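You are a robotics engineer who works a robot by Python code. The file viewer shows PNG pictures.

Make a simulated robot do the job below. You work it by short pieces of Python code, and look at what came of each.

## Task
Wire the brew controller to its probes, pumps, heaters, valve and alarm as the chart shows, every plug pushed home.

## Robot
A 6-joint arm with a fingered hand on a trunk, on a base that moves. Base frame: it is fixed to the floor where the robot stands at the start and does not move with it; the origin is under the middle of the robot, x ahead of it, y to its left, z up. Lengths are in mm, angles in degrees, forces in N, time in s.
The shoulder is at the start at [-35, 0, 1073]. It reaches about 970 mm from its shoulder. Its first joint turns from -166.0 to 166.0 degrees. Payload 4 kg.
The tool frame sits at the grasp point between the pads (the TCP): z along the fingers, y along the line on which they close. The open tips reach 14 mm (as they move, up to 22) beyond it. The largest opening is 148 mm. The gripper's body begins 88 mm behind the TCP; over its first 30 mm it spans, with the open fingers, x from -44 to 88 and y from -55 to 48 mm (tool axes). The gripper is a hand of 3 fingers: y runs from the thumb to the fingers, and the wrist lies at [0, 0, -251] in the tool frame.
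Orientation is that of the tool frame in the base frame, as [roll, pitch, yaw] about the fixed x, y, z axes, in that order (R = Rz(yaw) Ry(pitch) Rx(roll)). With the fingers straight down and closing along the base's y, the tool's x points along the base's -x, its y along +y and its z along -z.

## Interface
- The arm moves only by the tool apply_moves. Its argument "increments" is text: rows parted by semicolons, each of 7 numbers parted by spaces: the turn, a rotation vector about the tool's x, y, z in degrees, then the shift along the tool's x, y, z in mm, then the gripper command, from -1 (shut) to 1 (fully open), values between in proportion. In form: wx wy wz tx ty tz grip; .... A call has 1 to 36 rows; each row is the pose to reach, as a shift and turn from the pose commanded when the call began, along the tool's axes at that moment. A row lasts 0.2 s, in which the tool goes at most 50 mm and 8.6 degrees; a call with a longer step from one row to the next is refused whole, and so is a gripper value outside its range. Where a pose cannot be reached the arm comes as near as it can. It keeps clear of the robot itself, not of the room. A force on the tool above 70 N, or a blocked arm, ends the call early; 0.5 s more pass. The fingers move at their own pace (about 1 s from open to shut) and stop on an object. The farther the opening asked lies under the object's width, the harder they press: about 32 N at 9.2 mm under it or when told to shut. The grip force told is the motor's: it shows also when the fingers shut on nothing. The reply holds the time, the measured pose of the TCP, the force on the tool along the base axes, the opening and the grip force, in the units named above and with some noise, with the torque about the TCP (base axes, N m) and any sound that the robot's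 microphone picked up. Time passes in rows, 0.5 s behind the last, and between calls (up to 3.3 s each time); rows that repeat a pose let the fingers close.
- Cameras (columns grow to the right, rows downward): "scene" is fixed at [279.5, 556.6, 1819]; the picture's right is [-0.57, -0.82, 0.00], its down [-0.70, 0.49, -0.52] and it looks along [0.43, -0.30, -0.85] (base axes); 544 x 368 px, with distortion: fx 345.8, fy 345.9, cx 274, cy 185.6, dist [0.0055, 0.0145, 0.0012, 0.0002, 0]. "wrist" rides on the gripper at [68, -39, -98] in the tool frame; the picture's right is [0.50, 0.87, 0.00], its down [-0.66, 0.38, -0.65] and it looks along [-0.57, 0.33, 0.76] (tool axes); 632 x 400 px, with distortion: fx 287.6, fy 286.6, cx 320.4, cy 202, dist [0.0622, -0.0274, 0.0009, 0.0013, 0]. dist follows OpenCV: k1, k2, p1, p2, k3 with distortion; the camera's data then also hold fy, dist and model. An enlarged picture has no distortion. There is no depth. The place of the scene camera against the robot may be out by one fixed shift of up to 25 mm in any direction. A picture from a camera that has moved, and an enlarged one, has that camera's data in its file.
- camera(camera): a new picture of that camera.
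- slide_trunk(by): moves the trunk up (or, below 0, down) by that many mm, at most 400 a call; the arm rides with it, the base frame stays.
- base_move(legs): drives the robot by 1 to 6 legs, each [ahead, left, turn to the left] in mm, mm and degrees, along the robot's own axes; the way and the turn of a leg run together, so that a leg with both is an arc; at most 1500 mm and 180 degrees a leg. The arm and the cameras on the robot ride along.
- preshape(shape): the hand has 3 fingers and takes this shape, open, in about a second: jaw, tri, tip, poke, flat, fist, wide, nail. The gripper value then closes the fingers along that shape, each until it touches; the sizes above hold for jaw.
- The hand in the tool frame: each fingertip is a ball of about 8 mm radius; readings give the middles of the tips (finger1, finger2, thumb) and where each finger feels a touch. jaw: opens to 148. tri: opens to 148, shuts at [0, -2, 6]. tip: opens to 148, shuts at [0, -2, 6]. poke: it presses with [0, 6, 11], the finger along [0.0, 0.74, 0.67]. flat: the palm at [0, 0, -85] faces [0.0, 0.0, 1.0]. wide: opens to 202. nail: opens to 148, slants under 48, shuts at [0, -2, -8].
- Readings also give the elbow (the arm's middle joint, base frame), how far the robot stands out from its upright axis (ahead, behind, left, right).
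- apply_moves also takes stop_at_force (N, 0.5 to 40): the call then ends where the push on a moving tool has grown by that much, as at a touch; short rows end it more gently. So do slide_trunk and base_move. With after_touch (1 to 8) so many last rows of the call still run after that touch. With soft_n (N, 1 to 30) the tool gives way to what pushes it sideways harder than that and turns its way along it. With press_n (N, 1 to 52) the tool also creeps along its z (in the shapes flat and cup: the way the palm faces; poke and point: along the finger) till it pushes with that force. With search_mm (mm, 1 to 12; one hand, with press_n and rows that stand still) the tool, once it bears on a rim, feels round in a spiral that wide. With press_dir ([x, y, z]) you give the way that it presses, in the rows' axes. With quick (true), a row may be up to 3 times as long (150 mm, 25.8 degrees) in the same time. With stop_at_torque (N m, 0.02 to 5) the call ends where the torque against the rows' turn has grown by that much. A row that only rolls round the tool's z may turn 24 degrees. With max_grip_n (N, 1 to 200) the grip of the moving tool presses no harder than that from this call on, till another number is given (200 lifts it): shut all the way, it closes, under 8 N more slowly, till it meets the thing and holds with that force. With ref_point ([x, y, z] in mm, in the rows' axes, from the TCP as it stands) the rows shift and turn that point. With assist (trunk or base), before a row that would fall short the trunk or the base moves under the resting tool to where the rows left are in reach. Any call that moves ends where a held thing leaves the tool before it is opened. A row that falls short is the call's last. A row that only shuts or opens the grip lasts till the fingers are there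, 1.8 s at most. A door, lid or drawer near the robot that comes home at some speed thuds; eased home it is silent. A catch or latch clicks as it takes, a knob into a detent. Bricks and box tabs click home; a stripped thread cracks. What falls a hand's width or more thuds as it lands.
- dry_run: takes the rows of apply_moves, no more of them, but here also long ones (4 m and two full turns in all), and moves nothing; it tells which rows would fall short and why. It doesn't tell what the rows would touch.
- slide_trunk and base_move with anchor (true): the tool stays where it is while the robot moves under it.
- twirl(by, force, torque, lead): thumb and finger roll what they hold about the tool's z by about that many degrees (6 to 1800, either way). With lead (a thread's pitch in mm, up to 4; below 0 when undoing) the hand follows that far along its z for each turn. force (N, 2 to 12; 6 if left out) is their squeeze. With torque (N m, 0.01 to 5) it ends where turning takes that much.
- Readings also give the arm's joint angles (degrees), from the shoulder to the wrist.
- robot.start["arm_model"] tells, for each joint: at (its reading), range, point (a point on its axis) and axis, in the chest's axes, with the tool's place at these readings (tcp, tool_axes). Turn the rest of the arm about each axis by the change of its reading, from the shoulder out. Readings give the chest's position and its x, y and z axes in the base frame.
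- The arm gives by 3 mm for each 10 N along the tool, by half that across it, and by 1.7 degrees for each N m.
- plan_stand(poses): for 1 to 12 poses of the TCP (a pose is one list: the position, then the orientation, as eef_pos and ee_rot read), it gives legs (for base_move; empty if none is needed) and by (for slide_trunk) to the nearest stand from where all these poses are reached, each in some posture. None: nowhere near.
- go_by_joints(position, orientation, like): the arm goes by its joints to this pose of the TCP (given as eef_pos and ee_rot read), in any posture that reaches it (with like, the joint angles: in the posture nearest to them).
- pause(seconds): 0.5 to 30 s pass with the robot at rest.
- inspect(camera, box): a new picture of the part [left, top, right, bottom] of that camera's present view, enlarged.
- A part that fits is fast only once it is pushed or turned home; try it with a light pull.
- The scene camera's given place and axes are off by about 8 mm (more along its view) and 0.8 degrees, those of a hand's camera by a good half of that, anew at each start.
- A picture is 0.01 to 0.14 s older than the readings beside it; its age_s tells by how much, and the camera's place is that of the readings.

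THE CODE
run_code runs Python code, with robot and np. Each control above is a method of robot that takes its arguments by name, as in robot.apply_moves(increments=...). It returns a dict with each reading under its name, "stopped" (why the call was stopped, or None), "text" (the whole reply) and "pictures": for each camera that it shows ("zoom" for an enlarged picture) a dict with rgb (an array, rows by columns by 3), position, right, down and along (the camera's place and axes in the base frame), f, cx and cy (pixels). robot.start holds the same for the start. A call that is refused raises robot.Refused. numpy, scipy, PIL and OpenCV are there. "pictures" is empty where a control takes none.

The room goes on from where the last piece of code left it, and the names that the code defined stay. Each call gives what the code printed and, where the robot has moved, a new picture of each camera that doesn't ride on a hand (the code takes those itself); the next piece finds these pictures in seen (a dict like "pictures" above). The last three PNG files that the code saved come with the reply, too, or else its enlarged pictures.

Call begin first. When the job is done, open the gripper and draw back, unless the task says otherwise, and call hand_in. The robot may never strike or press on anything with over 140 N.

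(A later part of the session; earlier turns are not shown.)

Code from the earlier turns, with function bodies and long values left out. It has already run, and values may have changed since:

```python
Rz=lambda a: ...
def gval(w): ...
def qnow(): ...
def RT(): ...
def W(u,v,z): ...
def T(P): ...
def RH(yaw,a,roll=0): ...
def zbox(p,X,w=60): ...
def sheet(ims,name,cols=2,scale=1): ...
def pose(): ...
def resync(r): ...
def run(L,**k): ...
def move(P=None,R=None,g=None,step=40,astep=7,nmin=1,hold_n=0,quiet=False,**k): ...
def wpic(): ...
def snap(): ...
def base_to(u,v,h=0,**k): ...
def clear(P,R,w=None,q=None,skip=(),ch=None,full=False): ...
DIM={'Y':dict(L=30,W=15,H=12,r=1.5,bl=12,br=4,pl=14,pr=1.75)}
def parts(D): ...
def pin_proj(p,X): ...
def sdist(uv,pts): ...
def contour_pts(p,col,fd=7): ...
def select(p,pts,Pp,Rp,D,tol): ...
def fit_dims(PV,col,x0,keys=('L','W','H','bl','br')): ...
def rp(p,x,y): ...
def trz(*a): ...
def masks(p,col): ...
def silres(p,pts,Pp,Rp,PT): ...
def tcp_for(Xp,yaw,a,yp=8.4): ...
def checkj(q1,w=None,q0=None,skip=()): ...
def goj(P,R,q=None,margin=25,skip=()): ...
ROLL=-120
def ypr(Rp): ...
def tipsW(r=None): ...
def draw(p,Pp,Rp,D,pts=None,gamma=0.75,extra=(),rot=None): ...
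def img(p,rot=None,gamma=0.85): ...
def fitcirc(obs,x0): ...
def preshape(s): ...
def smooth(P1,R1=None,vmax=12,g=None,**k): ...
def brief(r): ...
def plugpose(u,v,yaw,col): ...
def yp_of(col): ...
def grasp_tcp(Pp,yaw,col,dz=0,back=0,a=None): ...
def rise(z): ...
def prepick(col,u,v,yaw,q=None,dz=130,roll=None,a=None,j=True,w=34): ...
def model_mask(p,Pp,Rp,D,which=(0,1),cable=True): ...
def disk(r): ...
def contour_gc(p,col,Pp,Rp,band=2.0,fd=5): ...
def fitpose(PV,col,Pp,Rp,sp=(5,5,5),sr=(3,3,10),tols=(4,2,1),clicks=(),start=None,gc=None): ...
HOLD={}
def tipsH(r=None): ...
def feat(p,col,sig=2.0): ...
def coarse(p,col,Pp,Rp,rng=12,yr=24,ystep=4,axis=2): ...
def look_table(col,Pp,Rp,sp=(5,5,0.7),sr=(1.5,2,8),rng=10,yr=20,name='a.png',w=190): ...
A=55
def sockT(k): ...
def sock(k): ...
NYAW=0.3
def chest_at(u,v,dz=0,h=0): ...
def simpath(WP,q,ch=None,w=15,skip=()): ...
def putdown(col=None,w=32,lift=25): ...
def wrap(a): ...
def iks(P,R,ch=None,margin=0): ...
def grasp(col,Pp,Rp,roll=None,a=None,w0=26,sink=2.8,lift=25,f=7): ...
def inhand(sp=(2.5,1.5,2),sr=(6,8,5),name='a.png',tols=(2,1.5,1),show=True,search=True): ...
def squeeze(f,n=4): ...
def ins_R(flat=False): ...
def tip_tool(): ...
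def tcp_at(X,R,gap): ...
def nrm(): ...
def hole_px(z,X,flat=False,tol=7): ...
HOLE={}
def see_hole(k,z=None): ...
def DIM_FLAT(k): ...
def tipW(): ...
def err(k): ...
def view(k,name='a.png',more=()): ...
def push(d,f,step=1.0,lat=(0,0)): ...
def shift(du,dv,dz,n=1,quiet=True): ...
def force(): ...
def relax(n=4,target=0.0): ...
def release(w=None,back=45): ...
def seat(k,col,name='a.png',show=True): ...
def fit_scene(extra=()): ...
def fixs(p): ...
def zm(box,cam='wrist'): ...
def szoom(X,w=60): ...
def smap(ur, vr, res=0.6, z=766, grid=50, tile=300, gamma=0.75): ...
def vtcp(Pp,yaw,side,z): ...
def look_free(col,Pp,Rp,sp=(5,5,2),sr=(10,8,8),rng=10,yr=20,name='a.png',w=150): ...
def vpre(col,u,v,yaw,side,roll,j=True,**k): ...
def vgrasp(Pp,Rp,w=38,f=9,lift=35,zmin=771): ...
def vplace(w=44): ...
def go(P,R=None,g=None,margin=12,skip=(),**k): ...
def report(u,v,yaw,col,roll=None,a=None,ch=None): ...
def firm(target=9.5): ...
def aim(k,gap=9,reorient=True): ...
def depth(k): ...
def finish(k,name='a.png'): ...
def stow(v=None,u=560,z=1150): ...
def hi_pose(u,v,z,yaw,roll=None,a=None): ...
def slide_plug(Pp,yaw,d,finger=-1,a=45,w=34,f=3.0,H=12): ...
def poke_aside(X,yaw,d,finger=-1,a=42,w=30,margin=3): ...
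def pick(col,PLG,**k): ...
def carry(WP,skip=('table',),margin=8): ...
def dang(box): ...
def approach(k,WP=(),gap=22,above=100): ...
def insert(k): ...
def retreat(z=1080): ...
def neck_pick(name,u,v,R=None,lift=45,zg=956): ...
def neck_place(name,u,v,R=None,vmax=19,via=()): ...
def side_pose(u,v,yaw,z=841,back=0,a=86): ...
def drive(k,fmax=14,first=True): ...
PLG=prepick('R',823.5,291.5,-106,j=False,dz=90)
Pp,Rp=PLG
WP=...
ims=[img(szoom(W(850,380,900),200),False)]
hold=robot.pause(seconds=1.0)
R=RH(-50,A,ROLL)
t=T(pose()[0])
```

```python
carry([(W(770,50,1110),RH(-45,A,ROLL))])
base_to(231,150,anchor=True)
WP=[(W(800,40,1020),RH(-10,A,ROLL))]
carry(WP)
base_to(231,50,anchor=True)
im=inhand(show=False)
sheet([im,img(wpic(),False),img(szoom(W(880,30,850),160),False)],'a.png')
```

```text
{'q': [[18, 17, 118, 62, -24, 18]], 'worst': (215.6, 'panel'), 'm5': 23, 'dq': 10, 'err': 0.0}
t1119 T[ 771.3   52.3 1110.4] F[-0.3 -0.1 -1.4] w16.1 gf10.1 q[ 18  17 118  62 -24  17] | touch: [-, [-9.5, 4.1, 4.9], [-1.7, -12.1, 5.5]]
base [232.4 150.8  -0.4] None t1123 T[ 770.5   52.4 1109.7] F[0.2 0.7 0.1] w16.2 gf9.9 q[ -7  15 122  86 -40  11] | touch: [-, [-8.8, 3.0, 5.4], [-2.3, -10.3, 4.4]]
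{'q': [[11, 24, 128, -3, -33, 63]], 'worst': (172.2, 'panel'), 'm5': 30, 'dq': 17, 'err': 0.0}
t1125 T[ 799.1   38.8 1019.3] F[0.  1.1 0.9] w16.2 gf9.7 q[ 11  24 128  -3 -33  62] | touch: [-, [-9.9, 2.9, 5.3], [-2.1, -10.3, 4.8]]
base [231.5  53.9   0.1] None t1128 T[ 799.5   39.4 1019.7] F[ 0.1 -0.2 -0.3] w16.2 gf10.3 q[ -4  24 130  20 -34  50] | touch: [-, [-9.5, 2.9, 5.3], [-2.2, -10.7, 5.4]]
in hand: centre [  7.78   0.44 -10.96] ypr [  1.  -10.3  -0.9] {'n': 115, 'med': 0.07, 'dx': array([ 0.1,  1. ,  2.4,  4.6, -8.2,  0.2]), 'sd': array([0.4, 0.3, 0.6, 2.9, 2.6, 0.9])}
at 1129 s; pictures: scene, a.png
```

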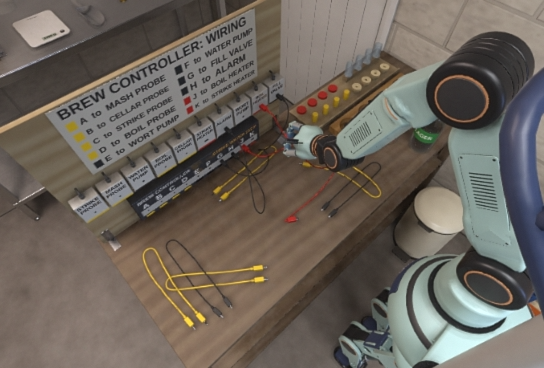

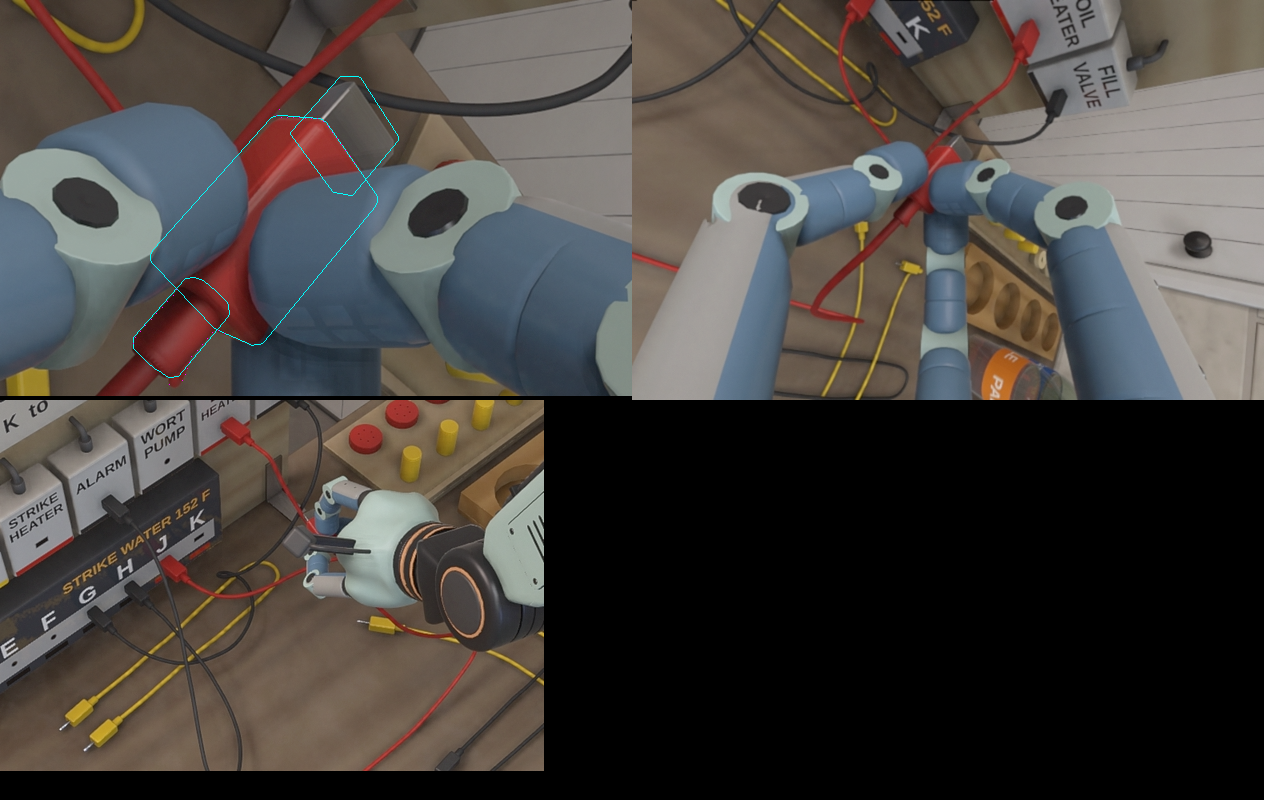

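```python
Ri=ins_R(True); Pk=tcp_at(sock('K'),Ri,-10); print(iks(Pk,Ri),clear(Pk,Ri,16,full=True))
approach('K',above=60)
```

```text
[array([  2.  ,  59.71,  81.82,  -7.17, -11.2 ,  66.83])] {'panel': -6, 'board': 22}
{'q': [[2, 48, 96, -7, -14, 66], [2, 57, 90, -5, -16, 65]], 'worst': (26.5, 'panel'), 'm5': 14, 'dq': 7, 'err': 0.0}
t1132 T[943.8  33.1 840.8] F[-0.3 -0.3 -0.4] w15.0 gf7.1 q[  2  57  90  -5 -17  64] | touch: [[-2.7, 3.9, 8.5], [-8.0, 3.3, 4.2], [-2.0, -10.0, 4.3]]
in hand: centre [  8.8    0.12 -10.83] ypr [ 7.8 -5.5 -7.5] {'n': 126, 'med': 0.06, 'dx': array([ 1. , -0.3, -0.1, -5.6,  4.2,  7.1]), 'sd': array([0.2, 0.3, 0.5, 2.1, 2. , 1. ])}
hole K [ 0.01 -1.42 -0.36] area 42.5
at 1133 s; pictures: scene, b.png
```

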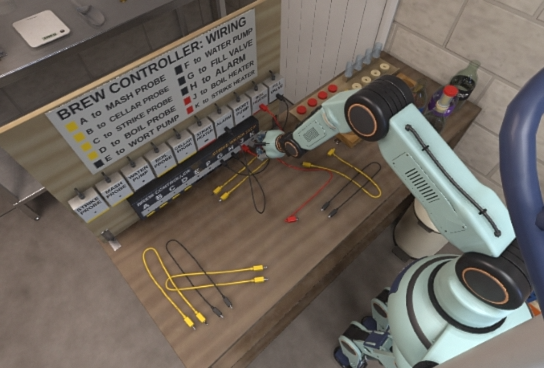

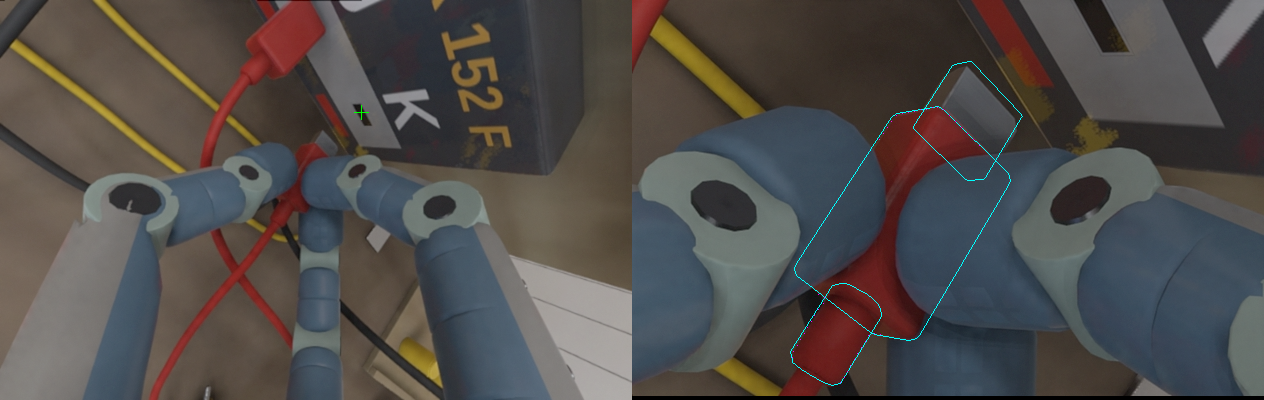

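```python
print(tipsH().round(1), HOLD['f'])
r=firm(); im=inhand(show=False)
sheet([im,img(wpic(),False),img(szoom(W(920,20,870),100),False)],'a.png')
Ri=ins_R(True); Pk=tcp_at(sock('K'),Ri,-10); print(iks(Pk,Ri),clear(Pk,Ri,16,full=True))
```

```text
[[  3.9   1.3   2.7]
 [  2.5 -13.8  -6.5]
 [ -0.8  13.3  -9.4]] 10
firm max 16 t1136 T[943.6  33.1 840.9] F[ 0.   0.  -0.1] w11.6 gf11.2 q[  2  57  90  -5 -17  64] | touch: [[-2.2, 3.7, 8.9], [-6.5, 5.3, 5.1], [-1.4, -10.2, 6.0]]
[[2.6, 0.7, 1.3], [3.8, -13.5, -5.7], [1.1, 12.3, -9.6]]
in hand: centre [  8.92  -0.86 -12.19] ypr [ 7.5 -0.2 -8. ] {'n': 119, 'med': 0.05, 'dx': array([-0.1, -0.8, -1.5, -0.6,  5.3,  0.4]), 'sd': array([0.2, 0.3, 0.6, 2.2, 2.1, 1. ])}
[array([  1.48,  60.85,  87.29,   0.15, -27.12,  69.87])] {'panel': -1, 'board': 27}
at 1136 s; pictures: scene, a.png
```

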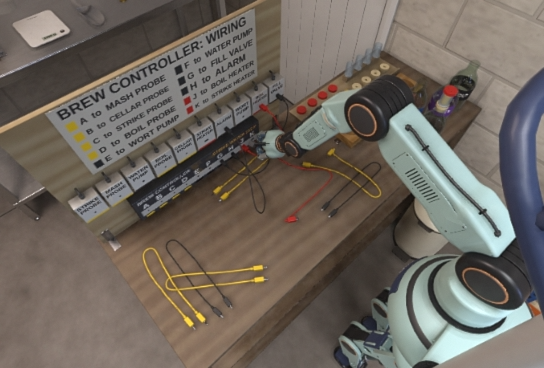

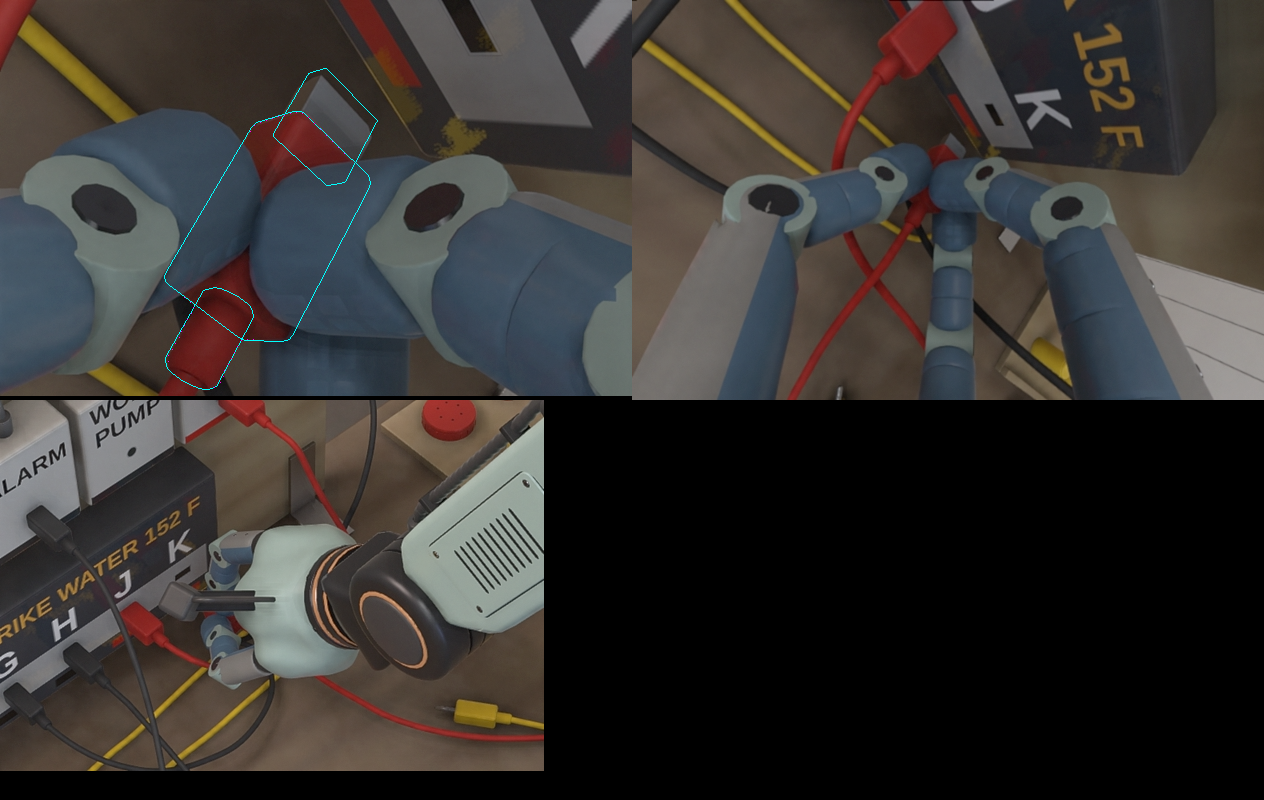

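```python
ok=insert('K'); print(ok)
```

```text
in hand: centre [  9.02  -1.01 -12.44] ypr [ 7.6  0.6 -8.4] {'n': 119, 'med': 0.05, 'dx': array([ 0.1, -0.1, -0.3, -0.4,  0.8,  0.3]), 'sd': array([0.2, 0.2, 0.4, 1.8, 1.3, 0.7])}
hole K [ 0.01 -1.5  -0.37] area 41.4
aim err [ 9.17 -0.26  1.02]
t1142 T[964.7  32.5 842.6] F[-0.9  0.7  0.7] w10.1 gf14.6 q[  2  60  89   0 -28  70] | touch: [[-3.1, 2.8, 8.8], [-7.8, 6.0, 6.7], [-2.1, -9.2, 6.1]] | stopped in row 12: force
touch d1.6 ; d3.8 F4.4/0.2/1.4 ; d4.2 F7.8/0.7/2.4 ; d5.7 F8.7/-0.7/2.7 ; d4.9 F11.1/-0.0/2.8 ; d6.3 F13.9/-0.4/4.4 ; d7.7 F14.3/-0.5/4.2
False
at 1148 s; pictures: scene, a.png
```

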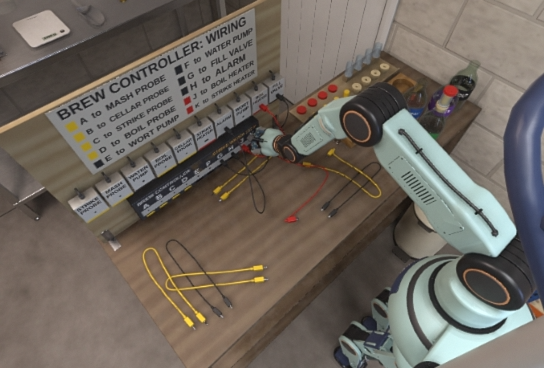

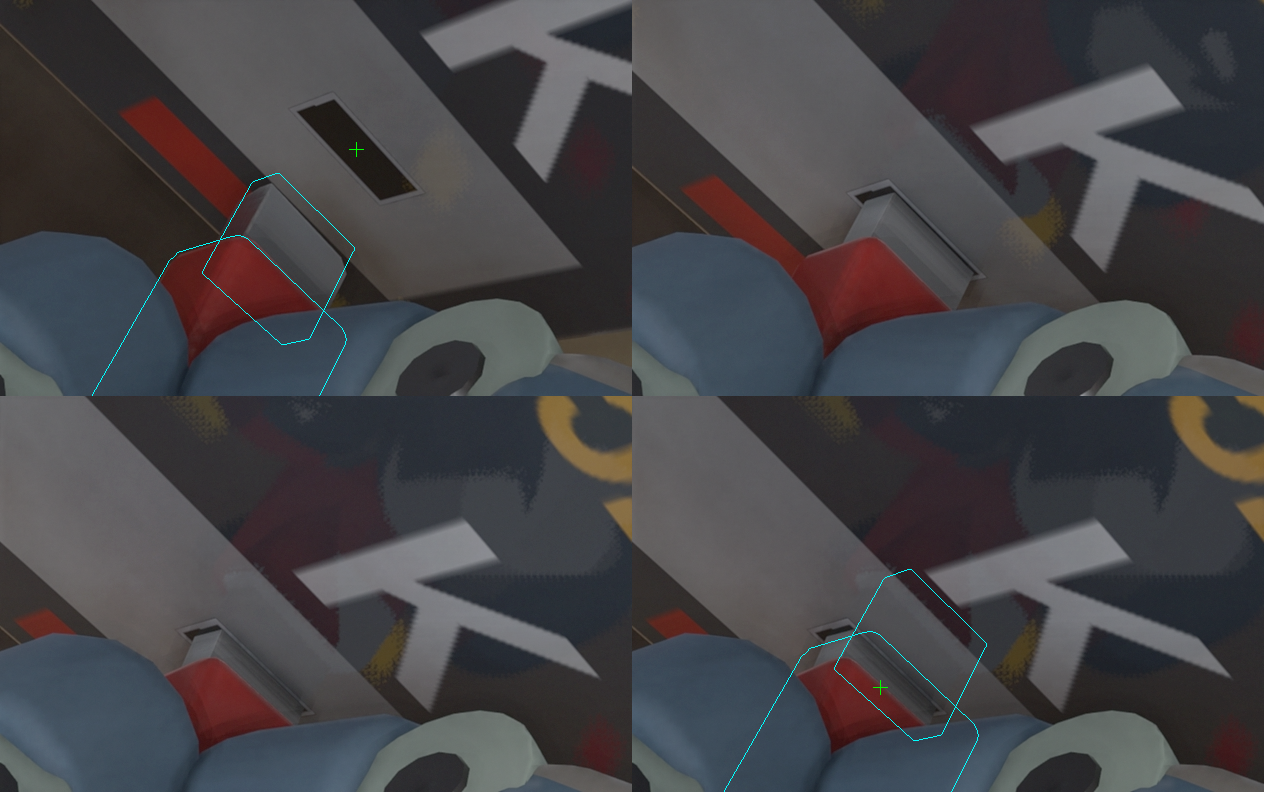

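```python
print(relax().round(1)); im0=inhand(show=False); print('depth',depth('K'),'err',err('K'),'plug ypr',ypr(pose()[1]@HOLD['R']), tipsH().round(1))
r=shift(-8,0,0,n=2); print(force().round(1)); r=shift(-6,0,0,n=2); print(force().round(1),brief(r))
im1=inhand(show=False); print('err',err('K'),'plug ypr',ypr(pose()[1]@HOLD['R']), tipsH().round(1))
sheet([im0,im1],'a.png')
```

```text
[0.4 0.4 0.8]
in hand: centre [  6.35  -2.85 -10.61] ypr [  3.8  -2.6 -10. ] {'n': 44, 'med': 0.1, 'dx': array([-2.9, -1.7,  1.6, -1.7, -2.6, -4.3]), 'sd': array([0.5, 0.9, 1.6, 5.9, 5.7, 2.7])}
depth 6.208580716467014 err [-8.02  3.12 -7.74] plug ypr [-3.7 -1.7 -1.9] [[ 0.4 -1.1 -4.7]
 [10.1 -9.5  1.9]
 [ 3.4  8.7 -8.6]]
[-0.5 -0.2 -0.1]
[-0.3  0.  -0.6] t1153 T[960.7  32.3 846.9] F[-0.3  0.  -0.6] w0.0 gf16.3 q[  2  59  90   0 -29  70]
in hand: centre [  9.79   0.58 -12.1 ] ypr [15.9 -2.1 -4. ] {'n': 95, 'med': 0.16, 'dx': array([ 3.6,  3.4, -1.1,  6.5, -0.9, 12.1]), 'sd': array([0.7, 0.5, 1.1, 2.7, 2. , 1.1])}
err [ 2.24 -4.8  -6.99] plug ypr [ 8.3 -2.9  4.1] [[ 0.4 -1.1 -4.7]
 [10.1 -9.5  1.9]
 [ 4.1  6.7 -8.1]]
at 1154 s; pictures: scene, a.png
```

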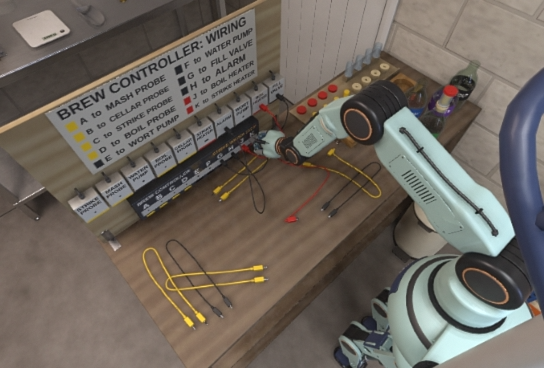

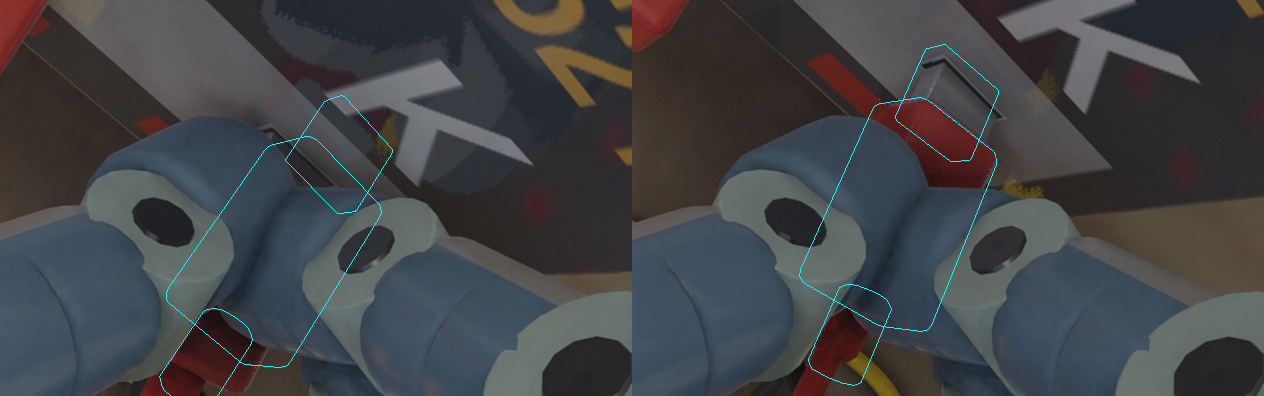

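```python
shift(-3,0,10,n=1); move(g=gval(34),hold_n=3,quiet=True,max_grip_n=6)
P,R=pose(); R2=RT()@Rz(NYAW)@RT().T@RH(0,A,ROLL); move(P+W(-12,0,4),R2,step=6,astep=3,quiet=True)
D=DIM['R']; X=HOLE['K']; Pp=X-nrm()*(D['L']/2+6); Rp=RT()@Rz(NYAW); p=snap(); z=zm(zbox(p,Pp,150))
a,b,S,info=fitpose([z],'R',Pp,Rp,sp=(4,2,3),sr=(5,15,8),tols=(4,2.5,1.5,1)); print(T(a)-T(X),ypr(b),info)
sheet([img(z,False,0.7),draw(z,a,b,D,S[0],rot=False),img(p,False),img(szoom(W(960,33,830),50),False)],'a.png')
```

```text
[-19.02  -1.96  -3.68] [ 7.3 -7.9 -1. ] {'n': 278, 'med': 0.06, 'dx': array([ 0.7, -1.9, -3.7, -0.5, -7.9,  6.9]), 'sd': array([0.3, 0.2, 0.4, 1.8, 1.4, 0.8])}
at 1160 s; pictures: scene, a.png
```

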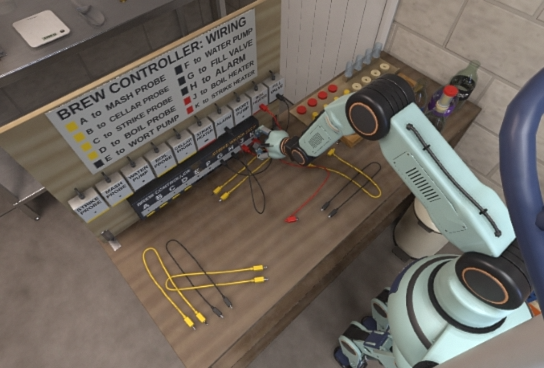

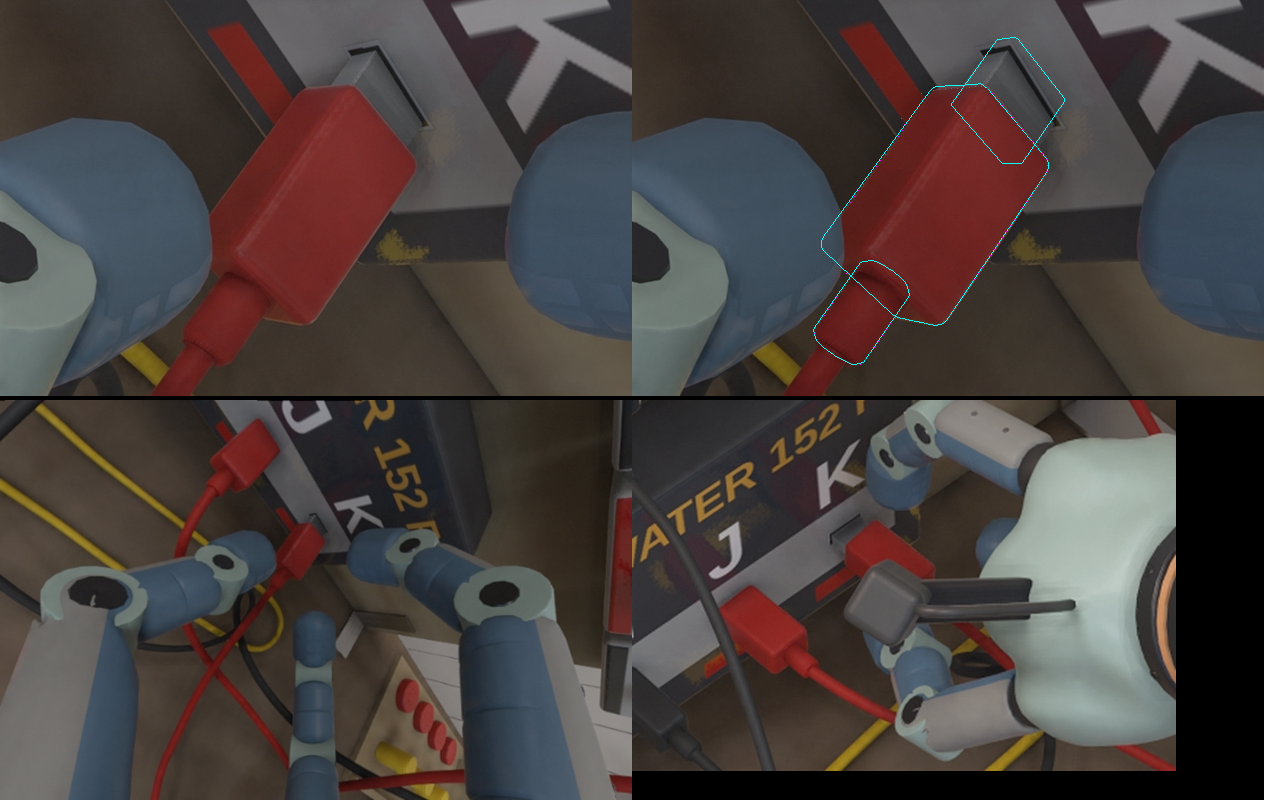

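```python
def boot_grasp(col,a,b,w=12.5):
    D=DIM[col]; R=RT()@Rz(NYAW)@RT().T@RH(0,A,ROLL); F=RT()@Rz(NYAW); M=F.T@R
    Xb=a+b@np.array([-D['L']/2-7.5,0,0]); P=Xb-F@np.array([0.5,0,-8.3])
    move(P+F@np.array([-2,0,14]),R,g=gval(30),step=8,astep=3,quiet=True,hold_n=1,max_grip_n=6)
    r=move(P+F@np.array([-1,0,2.5]),R,step=3,stop_at_force=2)
    if r['stopped']: return False
    r=run([(P+F@np.array([-1,0,1.5]),R,gval(24)),(P+F@np.array([-0.5,0,0.7]),R,gval(18)),(P,R,gval(w)),(P,R,gval(w)),(P,R,gval(w))],max_grip_n=8); print(brief(r))
    P,R=pose(); HOLD.update(col=col,M=M,p=R.T@(a-P),R=R.T@b); print(tipsH().round(1).tolist()); return True
boot_grasp('R',a,b)
im=inhand(show=False,search=False,sp=(2,2,2),sr=(3,5,5)); print('err',err('K'),'plug ypr',ypr(pose()[1]@HOLD['R']),force().round(1))
sheet([img(HOLD['z'],False,0.7),im],'a.png')
```

```text
t1162 T[952.2  25.6 834.3] F[0.2 0.6 0.5] w30.3 gf0.0 q[  3  61  91  -5 -32  62]
t1164 T[954.4  27.3 830.3] F[ 0.  -0.1  0.9] w12.6 gf4.4 q[  3  61  91  -5 -32  62] | touch: [[8.1, 4.2, 14.0], [-6.9, 0.7, 4.3], [-0.3, -8.3, 7.6]]
[[10.4, 0.3, 6.9], [1.7, -8.4, -6.8], [0.5, 10.9, -8.3]]
in hand: centre [21.8   2.48 -5.53] ypr [ 6.1 -9.1  0.1] {'n': 125, 'med': 0.08, 'dx': array([ 0.3, -0.1, -0.2,  0.9, -1.2, -0.8]), 'sd': array([0.4, 0.4, 0.6, 1.6, 1.8, 1.1])}
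err [-4.24 -0.62  0.14] plug ypr [ 6.5 -9.1  0. ] [-0.8  0.5  1.6]
at 1164 s; pictures: scene, a.png
```

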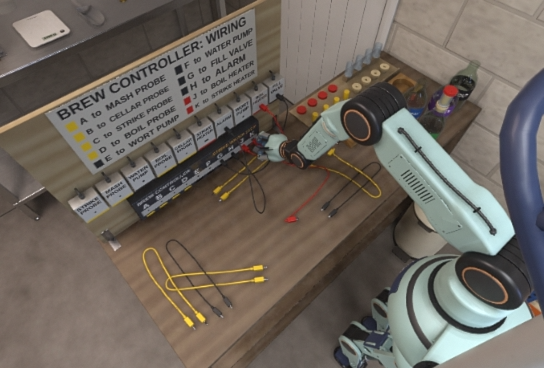

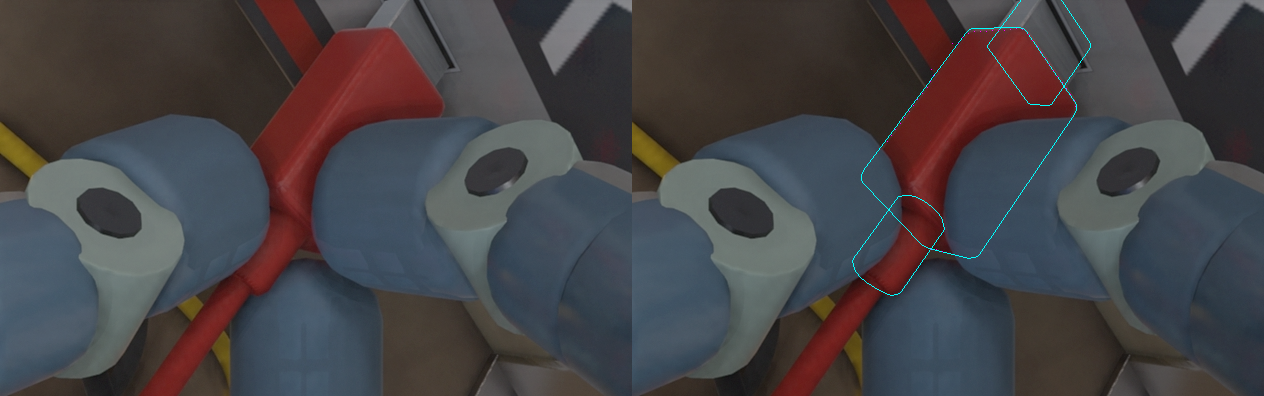

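```python
P,R=pose(); Xb=P+R@(HOLD['p']+HOLD['R']@np.array([-21.,0,0])); e=Rz(-NYAW)@T(HOLE['K']-Xb); print(e)
shift(0.5,e[1]/2,e[2]/2,n=1); shift(0.5,e[1]/2,e[2]/2,n=2); print(force().round(1))
im0=inhand(show=False,search=True,sp=(2,2,2),sr=(3,8,8)); print('err',err('K'),'plug ypr',ypr(pose()[1]@HOLD['R']),force().round(1))
ok=drive('K',fmax=20,first=False)
im=view('K',None); sheet([im0,img(zm([222,90,412,210]),False,0.7)],'a.png'); print(tipsH().round(1))
```

```text
[39.3   4.13  7.14]
[-3.7 -0.1  0.2]
in hand: centre [19.02  1.84 -6.65] ypr [ 1.2 -0.2  1.7] {'n': 94, 'med': 0.05, 'dx': array([-3. , -0.3, -0.7,  1.2,  8.8, -5.1]), 'sd': array([0.9, 0.8, 1.4, 1.7, 2.5, 1.5])}
err [-2.88 -2.13 -2.28] plug ypr [ 1.6 -0.2  1.7] [-3.2 -0.2 -0.4]
d2.2 F5.3/-0.8/0.1 ; d2.6 F7.4/-0.5/-0.5 ; d4.3 F10.4/0.3/-0.5 ; d7.0 F10.4/0.3/0.2 ; d8.2 F8.2/0.4/-0.1 : snap ; d8.7 F11.8/-0.2/0.1
[[ 11.3  -0.8   5.9]
 [  0.2 -10.3  -8.7]
 [  1.2  12.   -9.4]]
at 1171 s; pictures: scene, a.png
```

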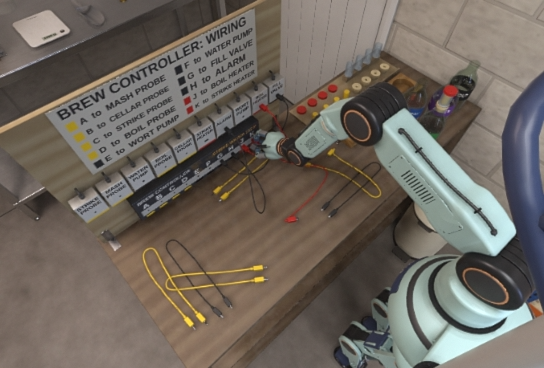

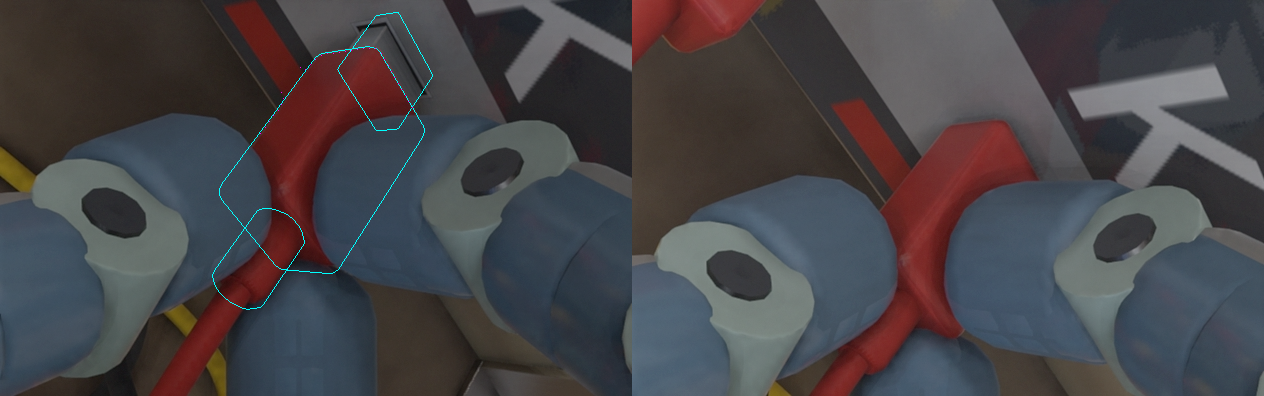

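```python
finish('K')
```

```text
pull [ 0.7 -0.  -0.1] depth 3.7
t1181 T[921.1  30.6 865.7] F[0.6 0.9 0. ] w33.9 gf0.1 q[  3  54 101  -5 -35  62]
seat gap -1.4 [ 0.3 -0.3  1.4] {'n': 302, 'med': 0.1, 'dx': array([ 1.4, -0.1, -1. ,  1.4, -0.3,  0. ]), 'sd': array([0.4, 0.2, 0.4, 1.1, 0.7, 0.4])}
at 1182 s; pictures: scene, a.png
```

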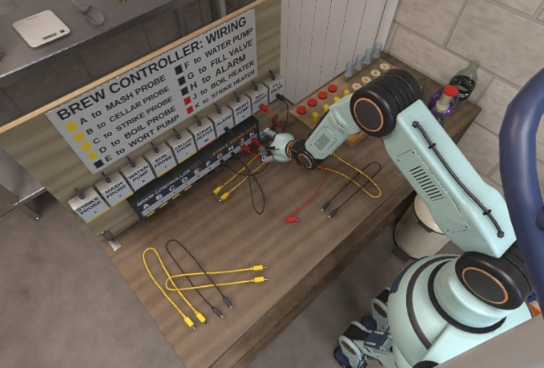

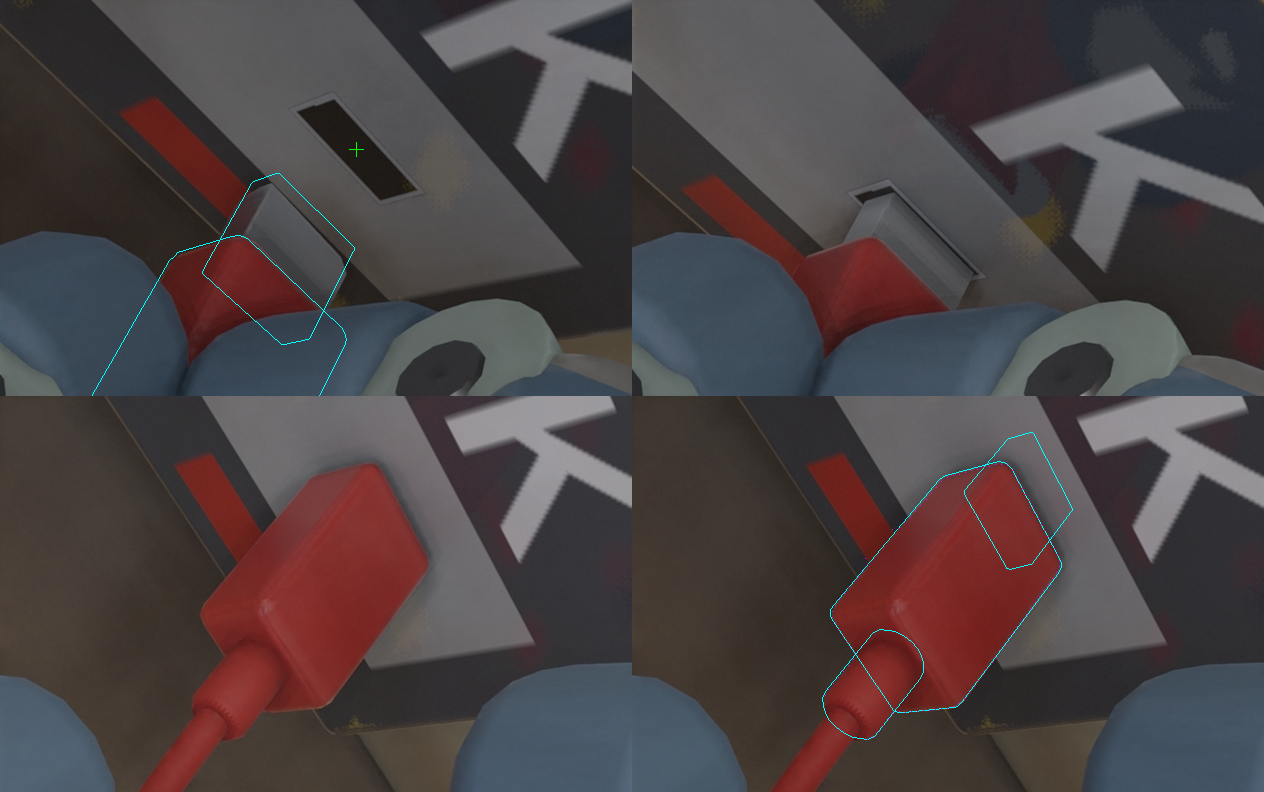

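```python
P,R=pose(); go(P+W(-60,0,50),R,margin=5,quiet=True); go(W(780,30,1060),R,quiet=True); stow()
smap((540,1010),(-280,640),0.6).save('a.png')
```

```text
goj [50. 18. 90.  4. 68.  9.] (112.0, 'lager') t1186 T[ 560.  -326.  1149.6] F[ 1.  -0.3  0.2] w34.2 gf0.1 q[50 18 91  4 68  8]
at 1186 s; pictures: scene, a.png
```

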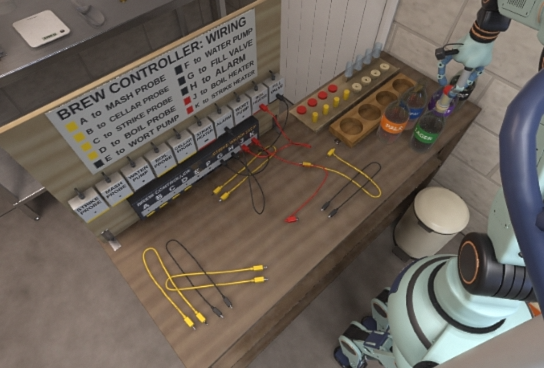

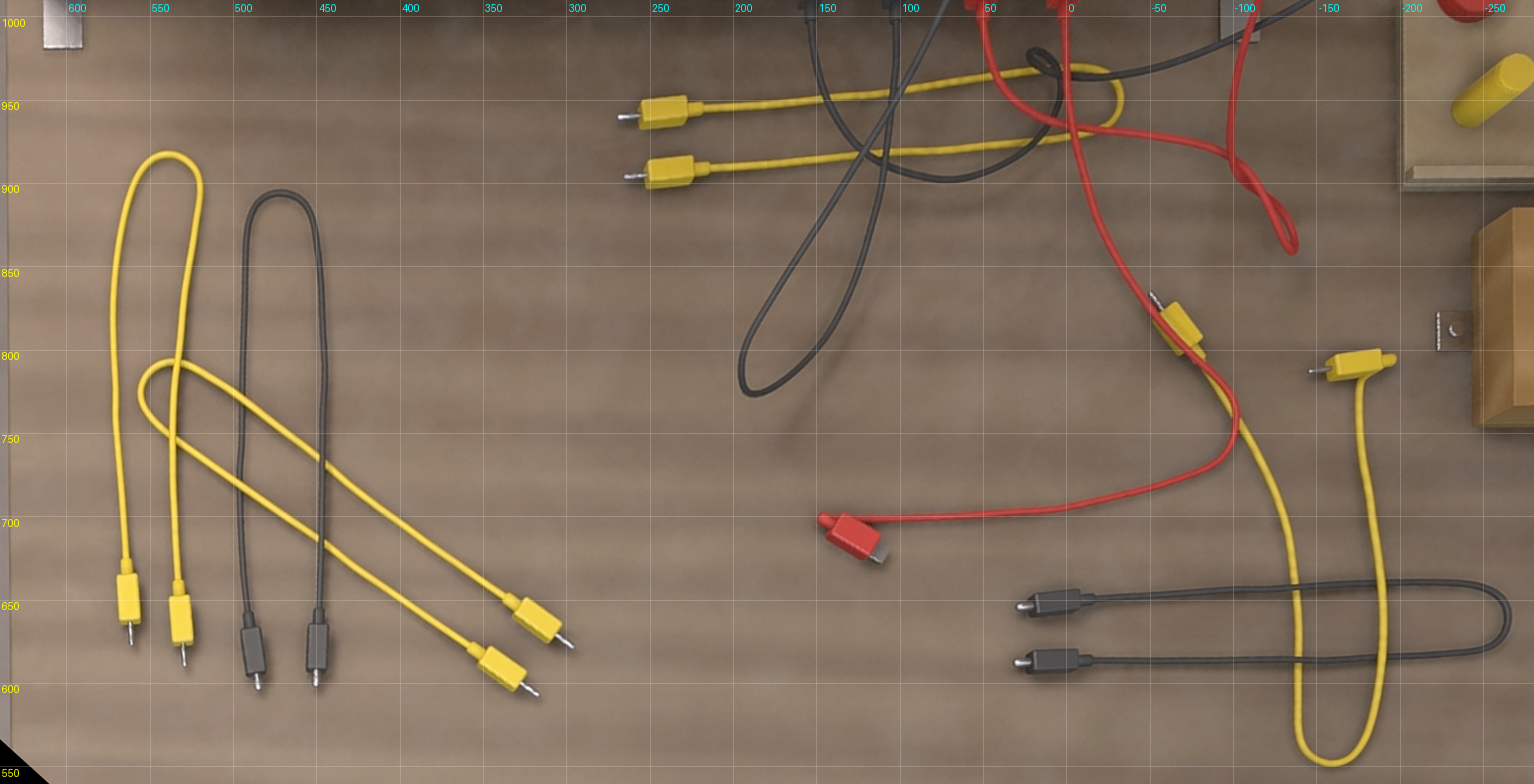

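```python
base_to(231,270)
Pp,Rp=plugpose(907,238,97,'Y'); R=RH(187,0,0)
move(g=gval(44),hold_n=1,quiet=True)
P=W(740,310,1000); S=[q for q in iks(P,R) if q[4]>0]; goj(P,R,S[0])
go(W(860,310,850),R,quiet=True)
go(W(905,275,815),R,margin=3,step=15); HOLD.update(side=1,vroll=0,col='Y')
PLG=look_free('Y',Pp,Rp,sp=(5,5,0.7))
img(szoom(W(930,220,850),110),False).save('c.png')
```

```text
base [233.5 269.1  -0.1] None t1189 T[ 558.9 -110.8 1149.6] F[-0.4  0.2 -0.3] w34.2 gf0.0 q[50 18 91  4 68  8]
goj [-5. 28. 99. -1. 48. -2.] (207.5, 'board') t1193 T[ 739.4  310.3 1000. ] F[-0.4  0.7  1. ] w45.3 gf0.0 q[-4 28 98  0 48 -2]
t1196 T[905.2 273.1 816.3] F[-0.2 -0.2 -0.3] w45.3 gf0.1 q[ 0 70 47  0 58 -7]
plug [905.53 239.39 766.43] [95.1  3.   3.8] {'n': 244, 'med': 0.08, 'dx': array([ 0.5,  0.2,  0.6,  3.8,  3. , -0. ]), 'sd': array([0.4, 0.1, 0.6, 0.9, 1.4, 0.4])} 0.64
at 1197 s; pictures: scene, a.png, c.png
```

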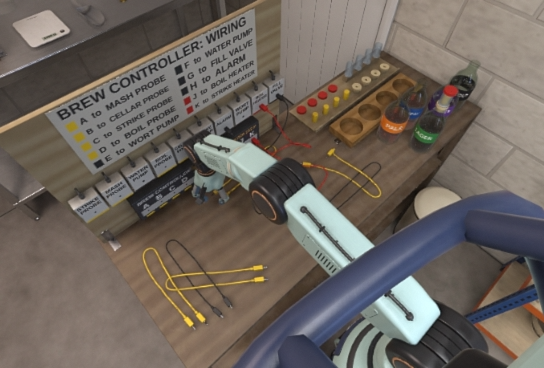

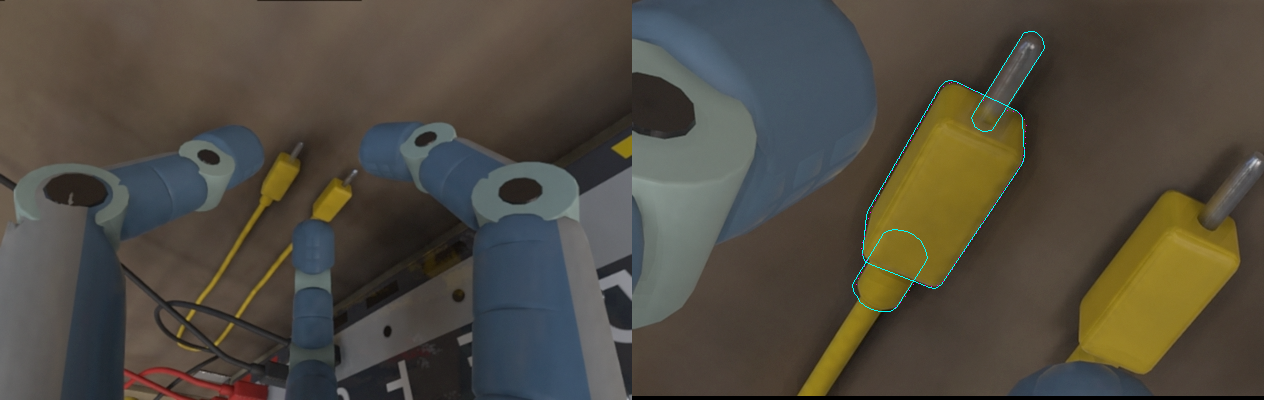

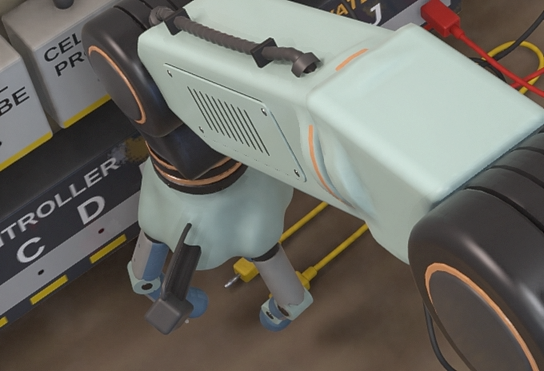

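```python
Pp,Rp=PLG; yaw=float(ypr(Rp)[0]); R=RH(yaw+90,0,0)
move(W(905,268,795),R,g=gval(38),step=10,quiet=True)
r=move(vtcp(Pp,yaw,1,792),R,step=4,stop_at_force=3)
if not r['stopped']:
    r=vgrasp(Pp,Rp,w=38,lift=12)
p=snap(); sheet([img(p,False),img(zm([222,110,412,230]),False)],'a.png')
```

```text
t1200 T[911.2 239.9 790.5] F[-0.2  0.4 -0.7] w37.1 gf0.1 q[ 2 75 42  0 58 -8]
t1203 T[910.7 239.5 775.3] F[-0.3  0.4  0.4] w37.0 gf0.1 q[ 2 77 41  0 58 -8] | stopped in row 10: force
t1206 T[909.5 239.5 775.3] F[ 0.  -0.2 -0. ] w19.4 gf9.0 q[ 3 76 41  0 57 -8] | touch: [[9.0, 2.2, 4.5], [-8.6, 1.8, 5.5], [0.2, -11.2, 4.6]]
t1206 T[910.1 241.  787.7] F[0.3 0.5 0. ] w19.4 gf8.7 q[ 2 75 42  0 58 -8] | touch: [[7.8, 2.0, 4.3], [-7.2, 1.5, 5.9], [0.3, -11.0, 5.0]]
at 1207 s; pictures: scene, a.png
```

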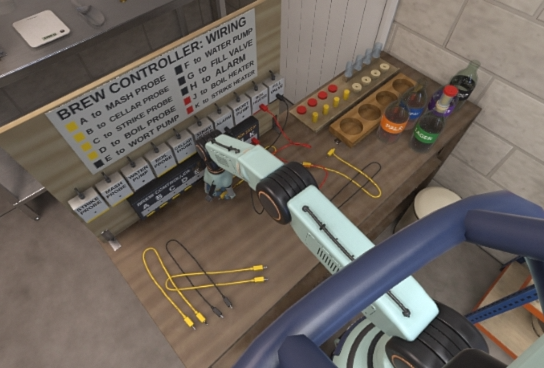

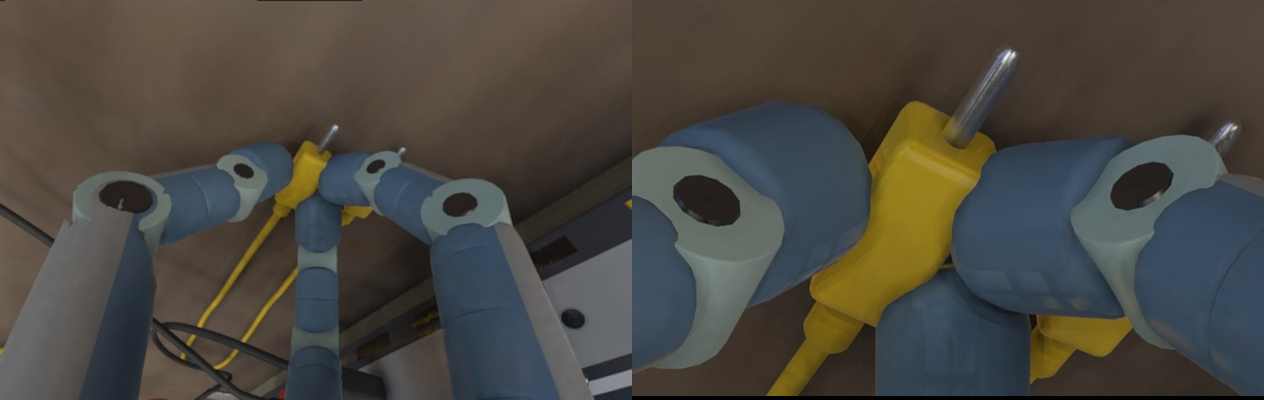

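```python
R=pose()[1]
move(W(880,285,790),R,step=10,quiet=True)
r=move(W(770,290,790),RH(200,0,0),step=12,quiet=True)
r=move(W(765,395,790),RH(185,0,0),step=12)
vplace(w=46)
P,R=pose(); Pp=P+R@HOLD['p']; Pp[2]=765.8; Rp=R@HOLD['R']
PLG=look_free('Y',Pp,Rp,sp=(5,5,0.7))
u,v,_=T(PLG[0]); yaw=ypr(PLG[1])[0]; report(u,v,yaw,'Y')
go(W(640,400,1000),R,g=gval(34),quiet=True)
stow(); smap((540,1010),(-100,640),0.6).save('b.png')
```

```text
t1213 T[765.  395.2 790.8] F[0.5 0.7 0. ] w19.9 gf9.2 q[-13  55  88  -2  32  10] | touch: [[6.6, 1.7, 4.1], [-6.7, 1.5, 5.9], [-0.3, -11.9, 5.0]]
t1216 T[764.3 396.  773.4] F[-0.1 -0.2  1.1] w20.4 gf9.3 q[-13  57  87  -2  31  10] | touch: [[6.9, 2.2, 2.9], [-6.0, 2.1, 5.3], [0.0, -10.0, 5.0]] | stopped in row 11: force
plug [760.21 395.71 766.56] [93.7  1.7  2.1] {'n': 292, 'med': 0.06, 'dx': array([ 0.2,  0.3,  0.8, -1.7, -1.7,  0.9]), 'sd': array([0.2, 0.1, 0.5, 0.7, 1.7, 0.4])} 0.78
150 [ 10.  52.  89.  59.  70. -84.] {}
150 [  10.   52.   89. -121.  -70.   96.] {}
0 [  8.  71.  78.  64.  65. -92.] {}
0 [   8.   71.   78. -116.  -65.   88.] {}
goj [50. 19. 90.  4. 68.  8.] (227.1, 'table') t1224 T[ 559.5 -110.9 1150.8] F[ 0.7 -0.2 -0.6] w33.9 gf0.0 q[50 19 90  4 68  8]
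at 1224 s; pictures: scene, a.png, b.png
```

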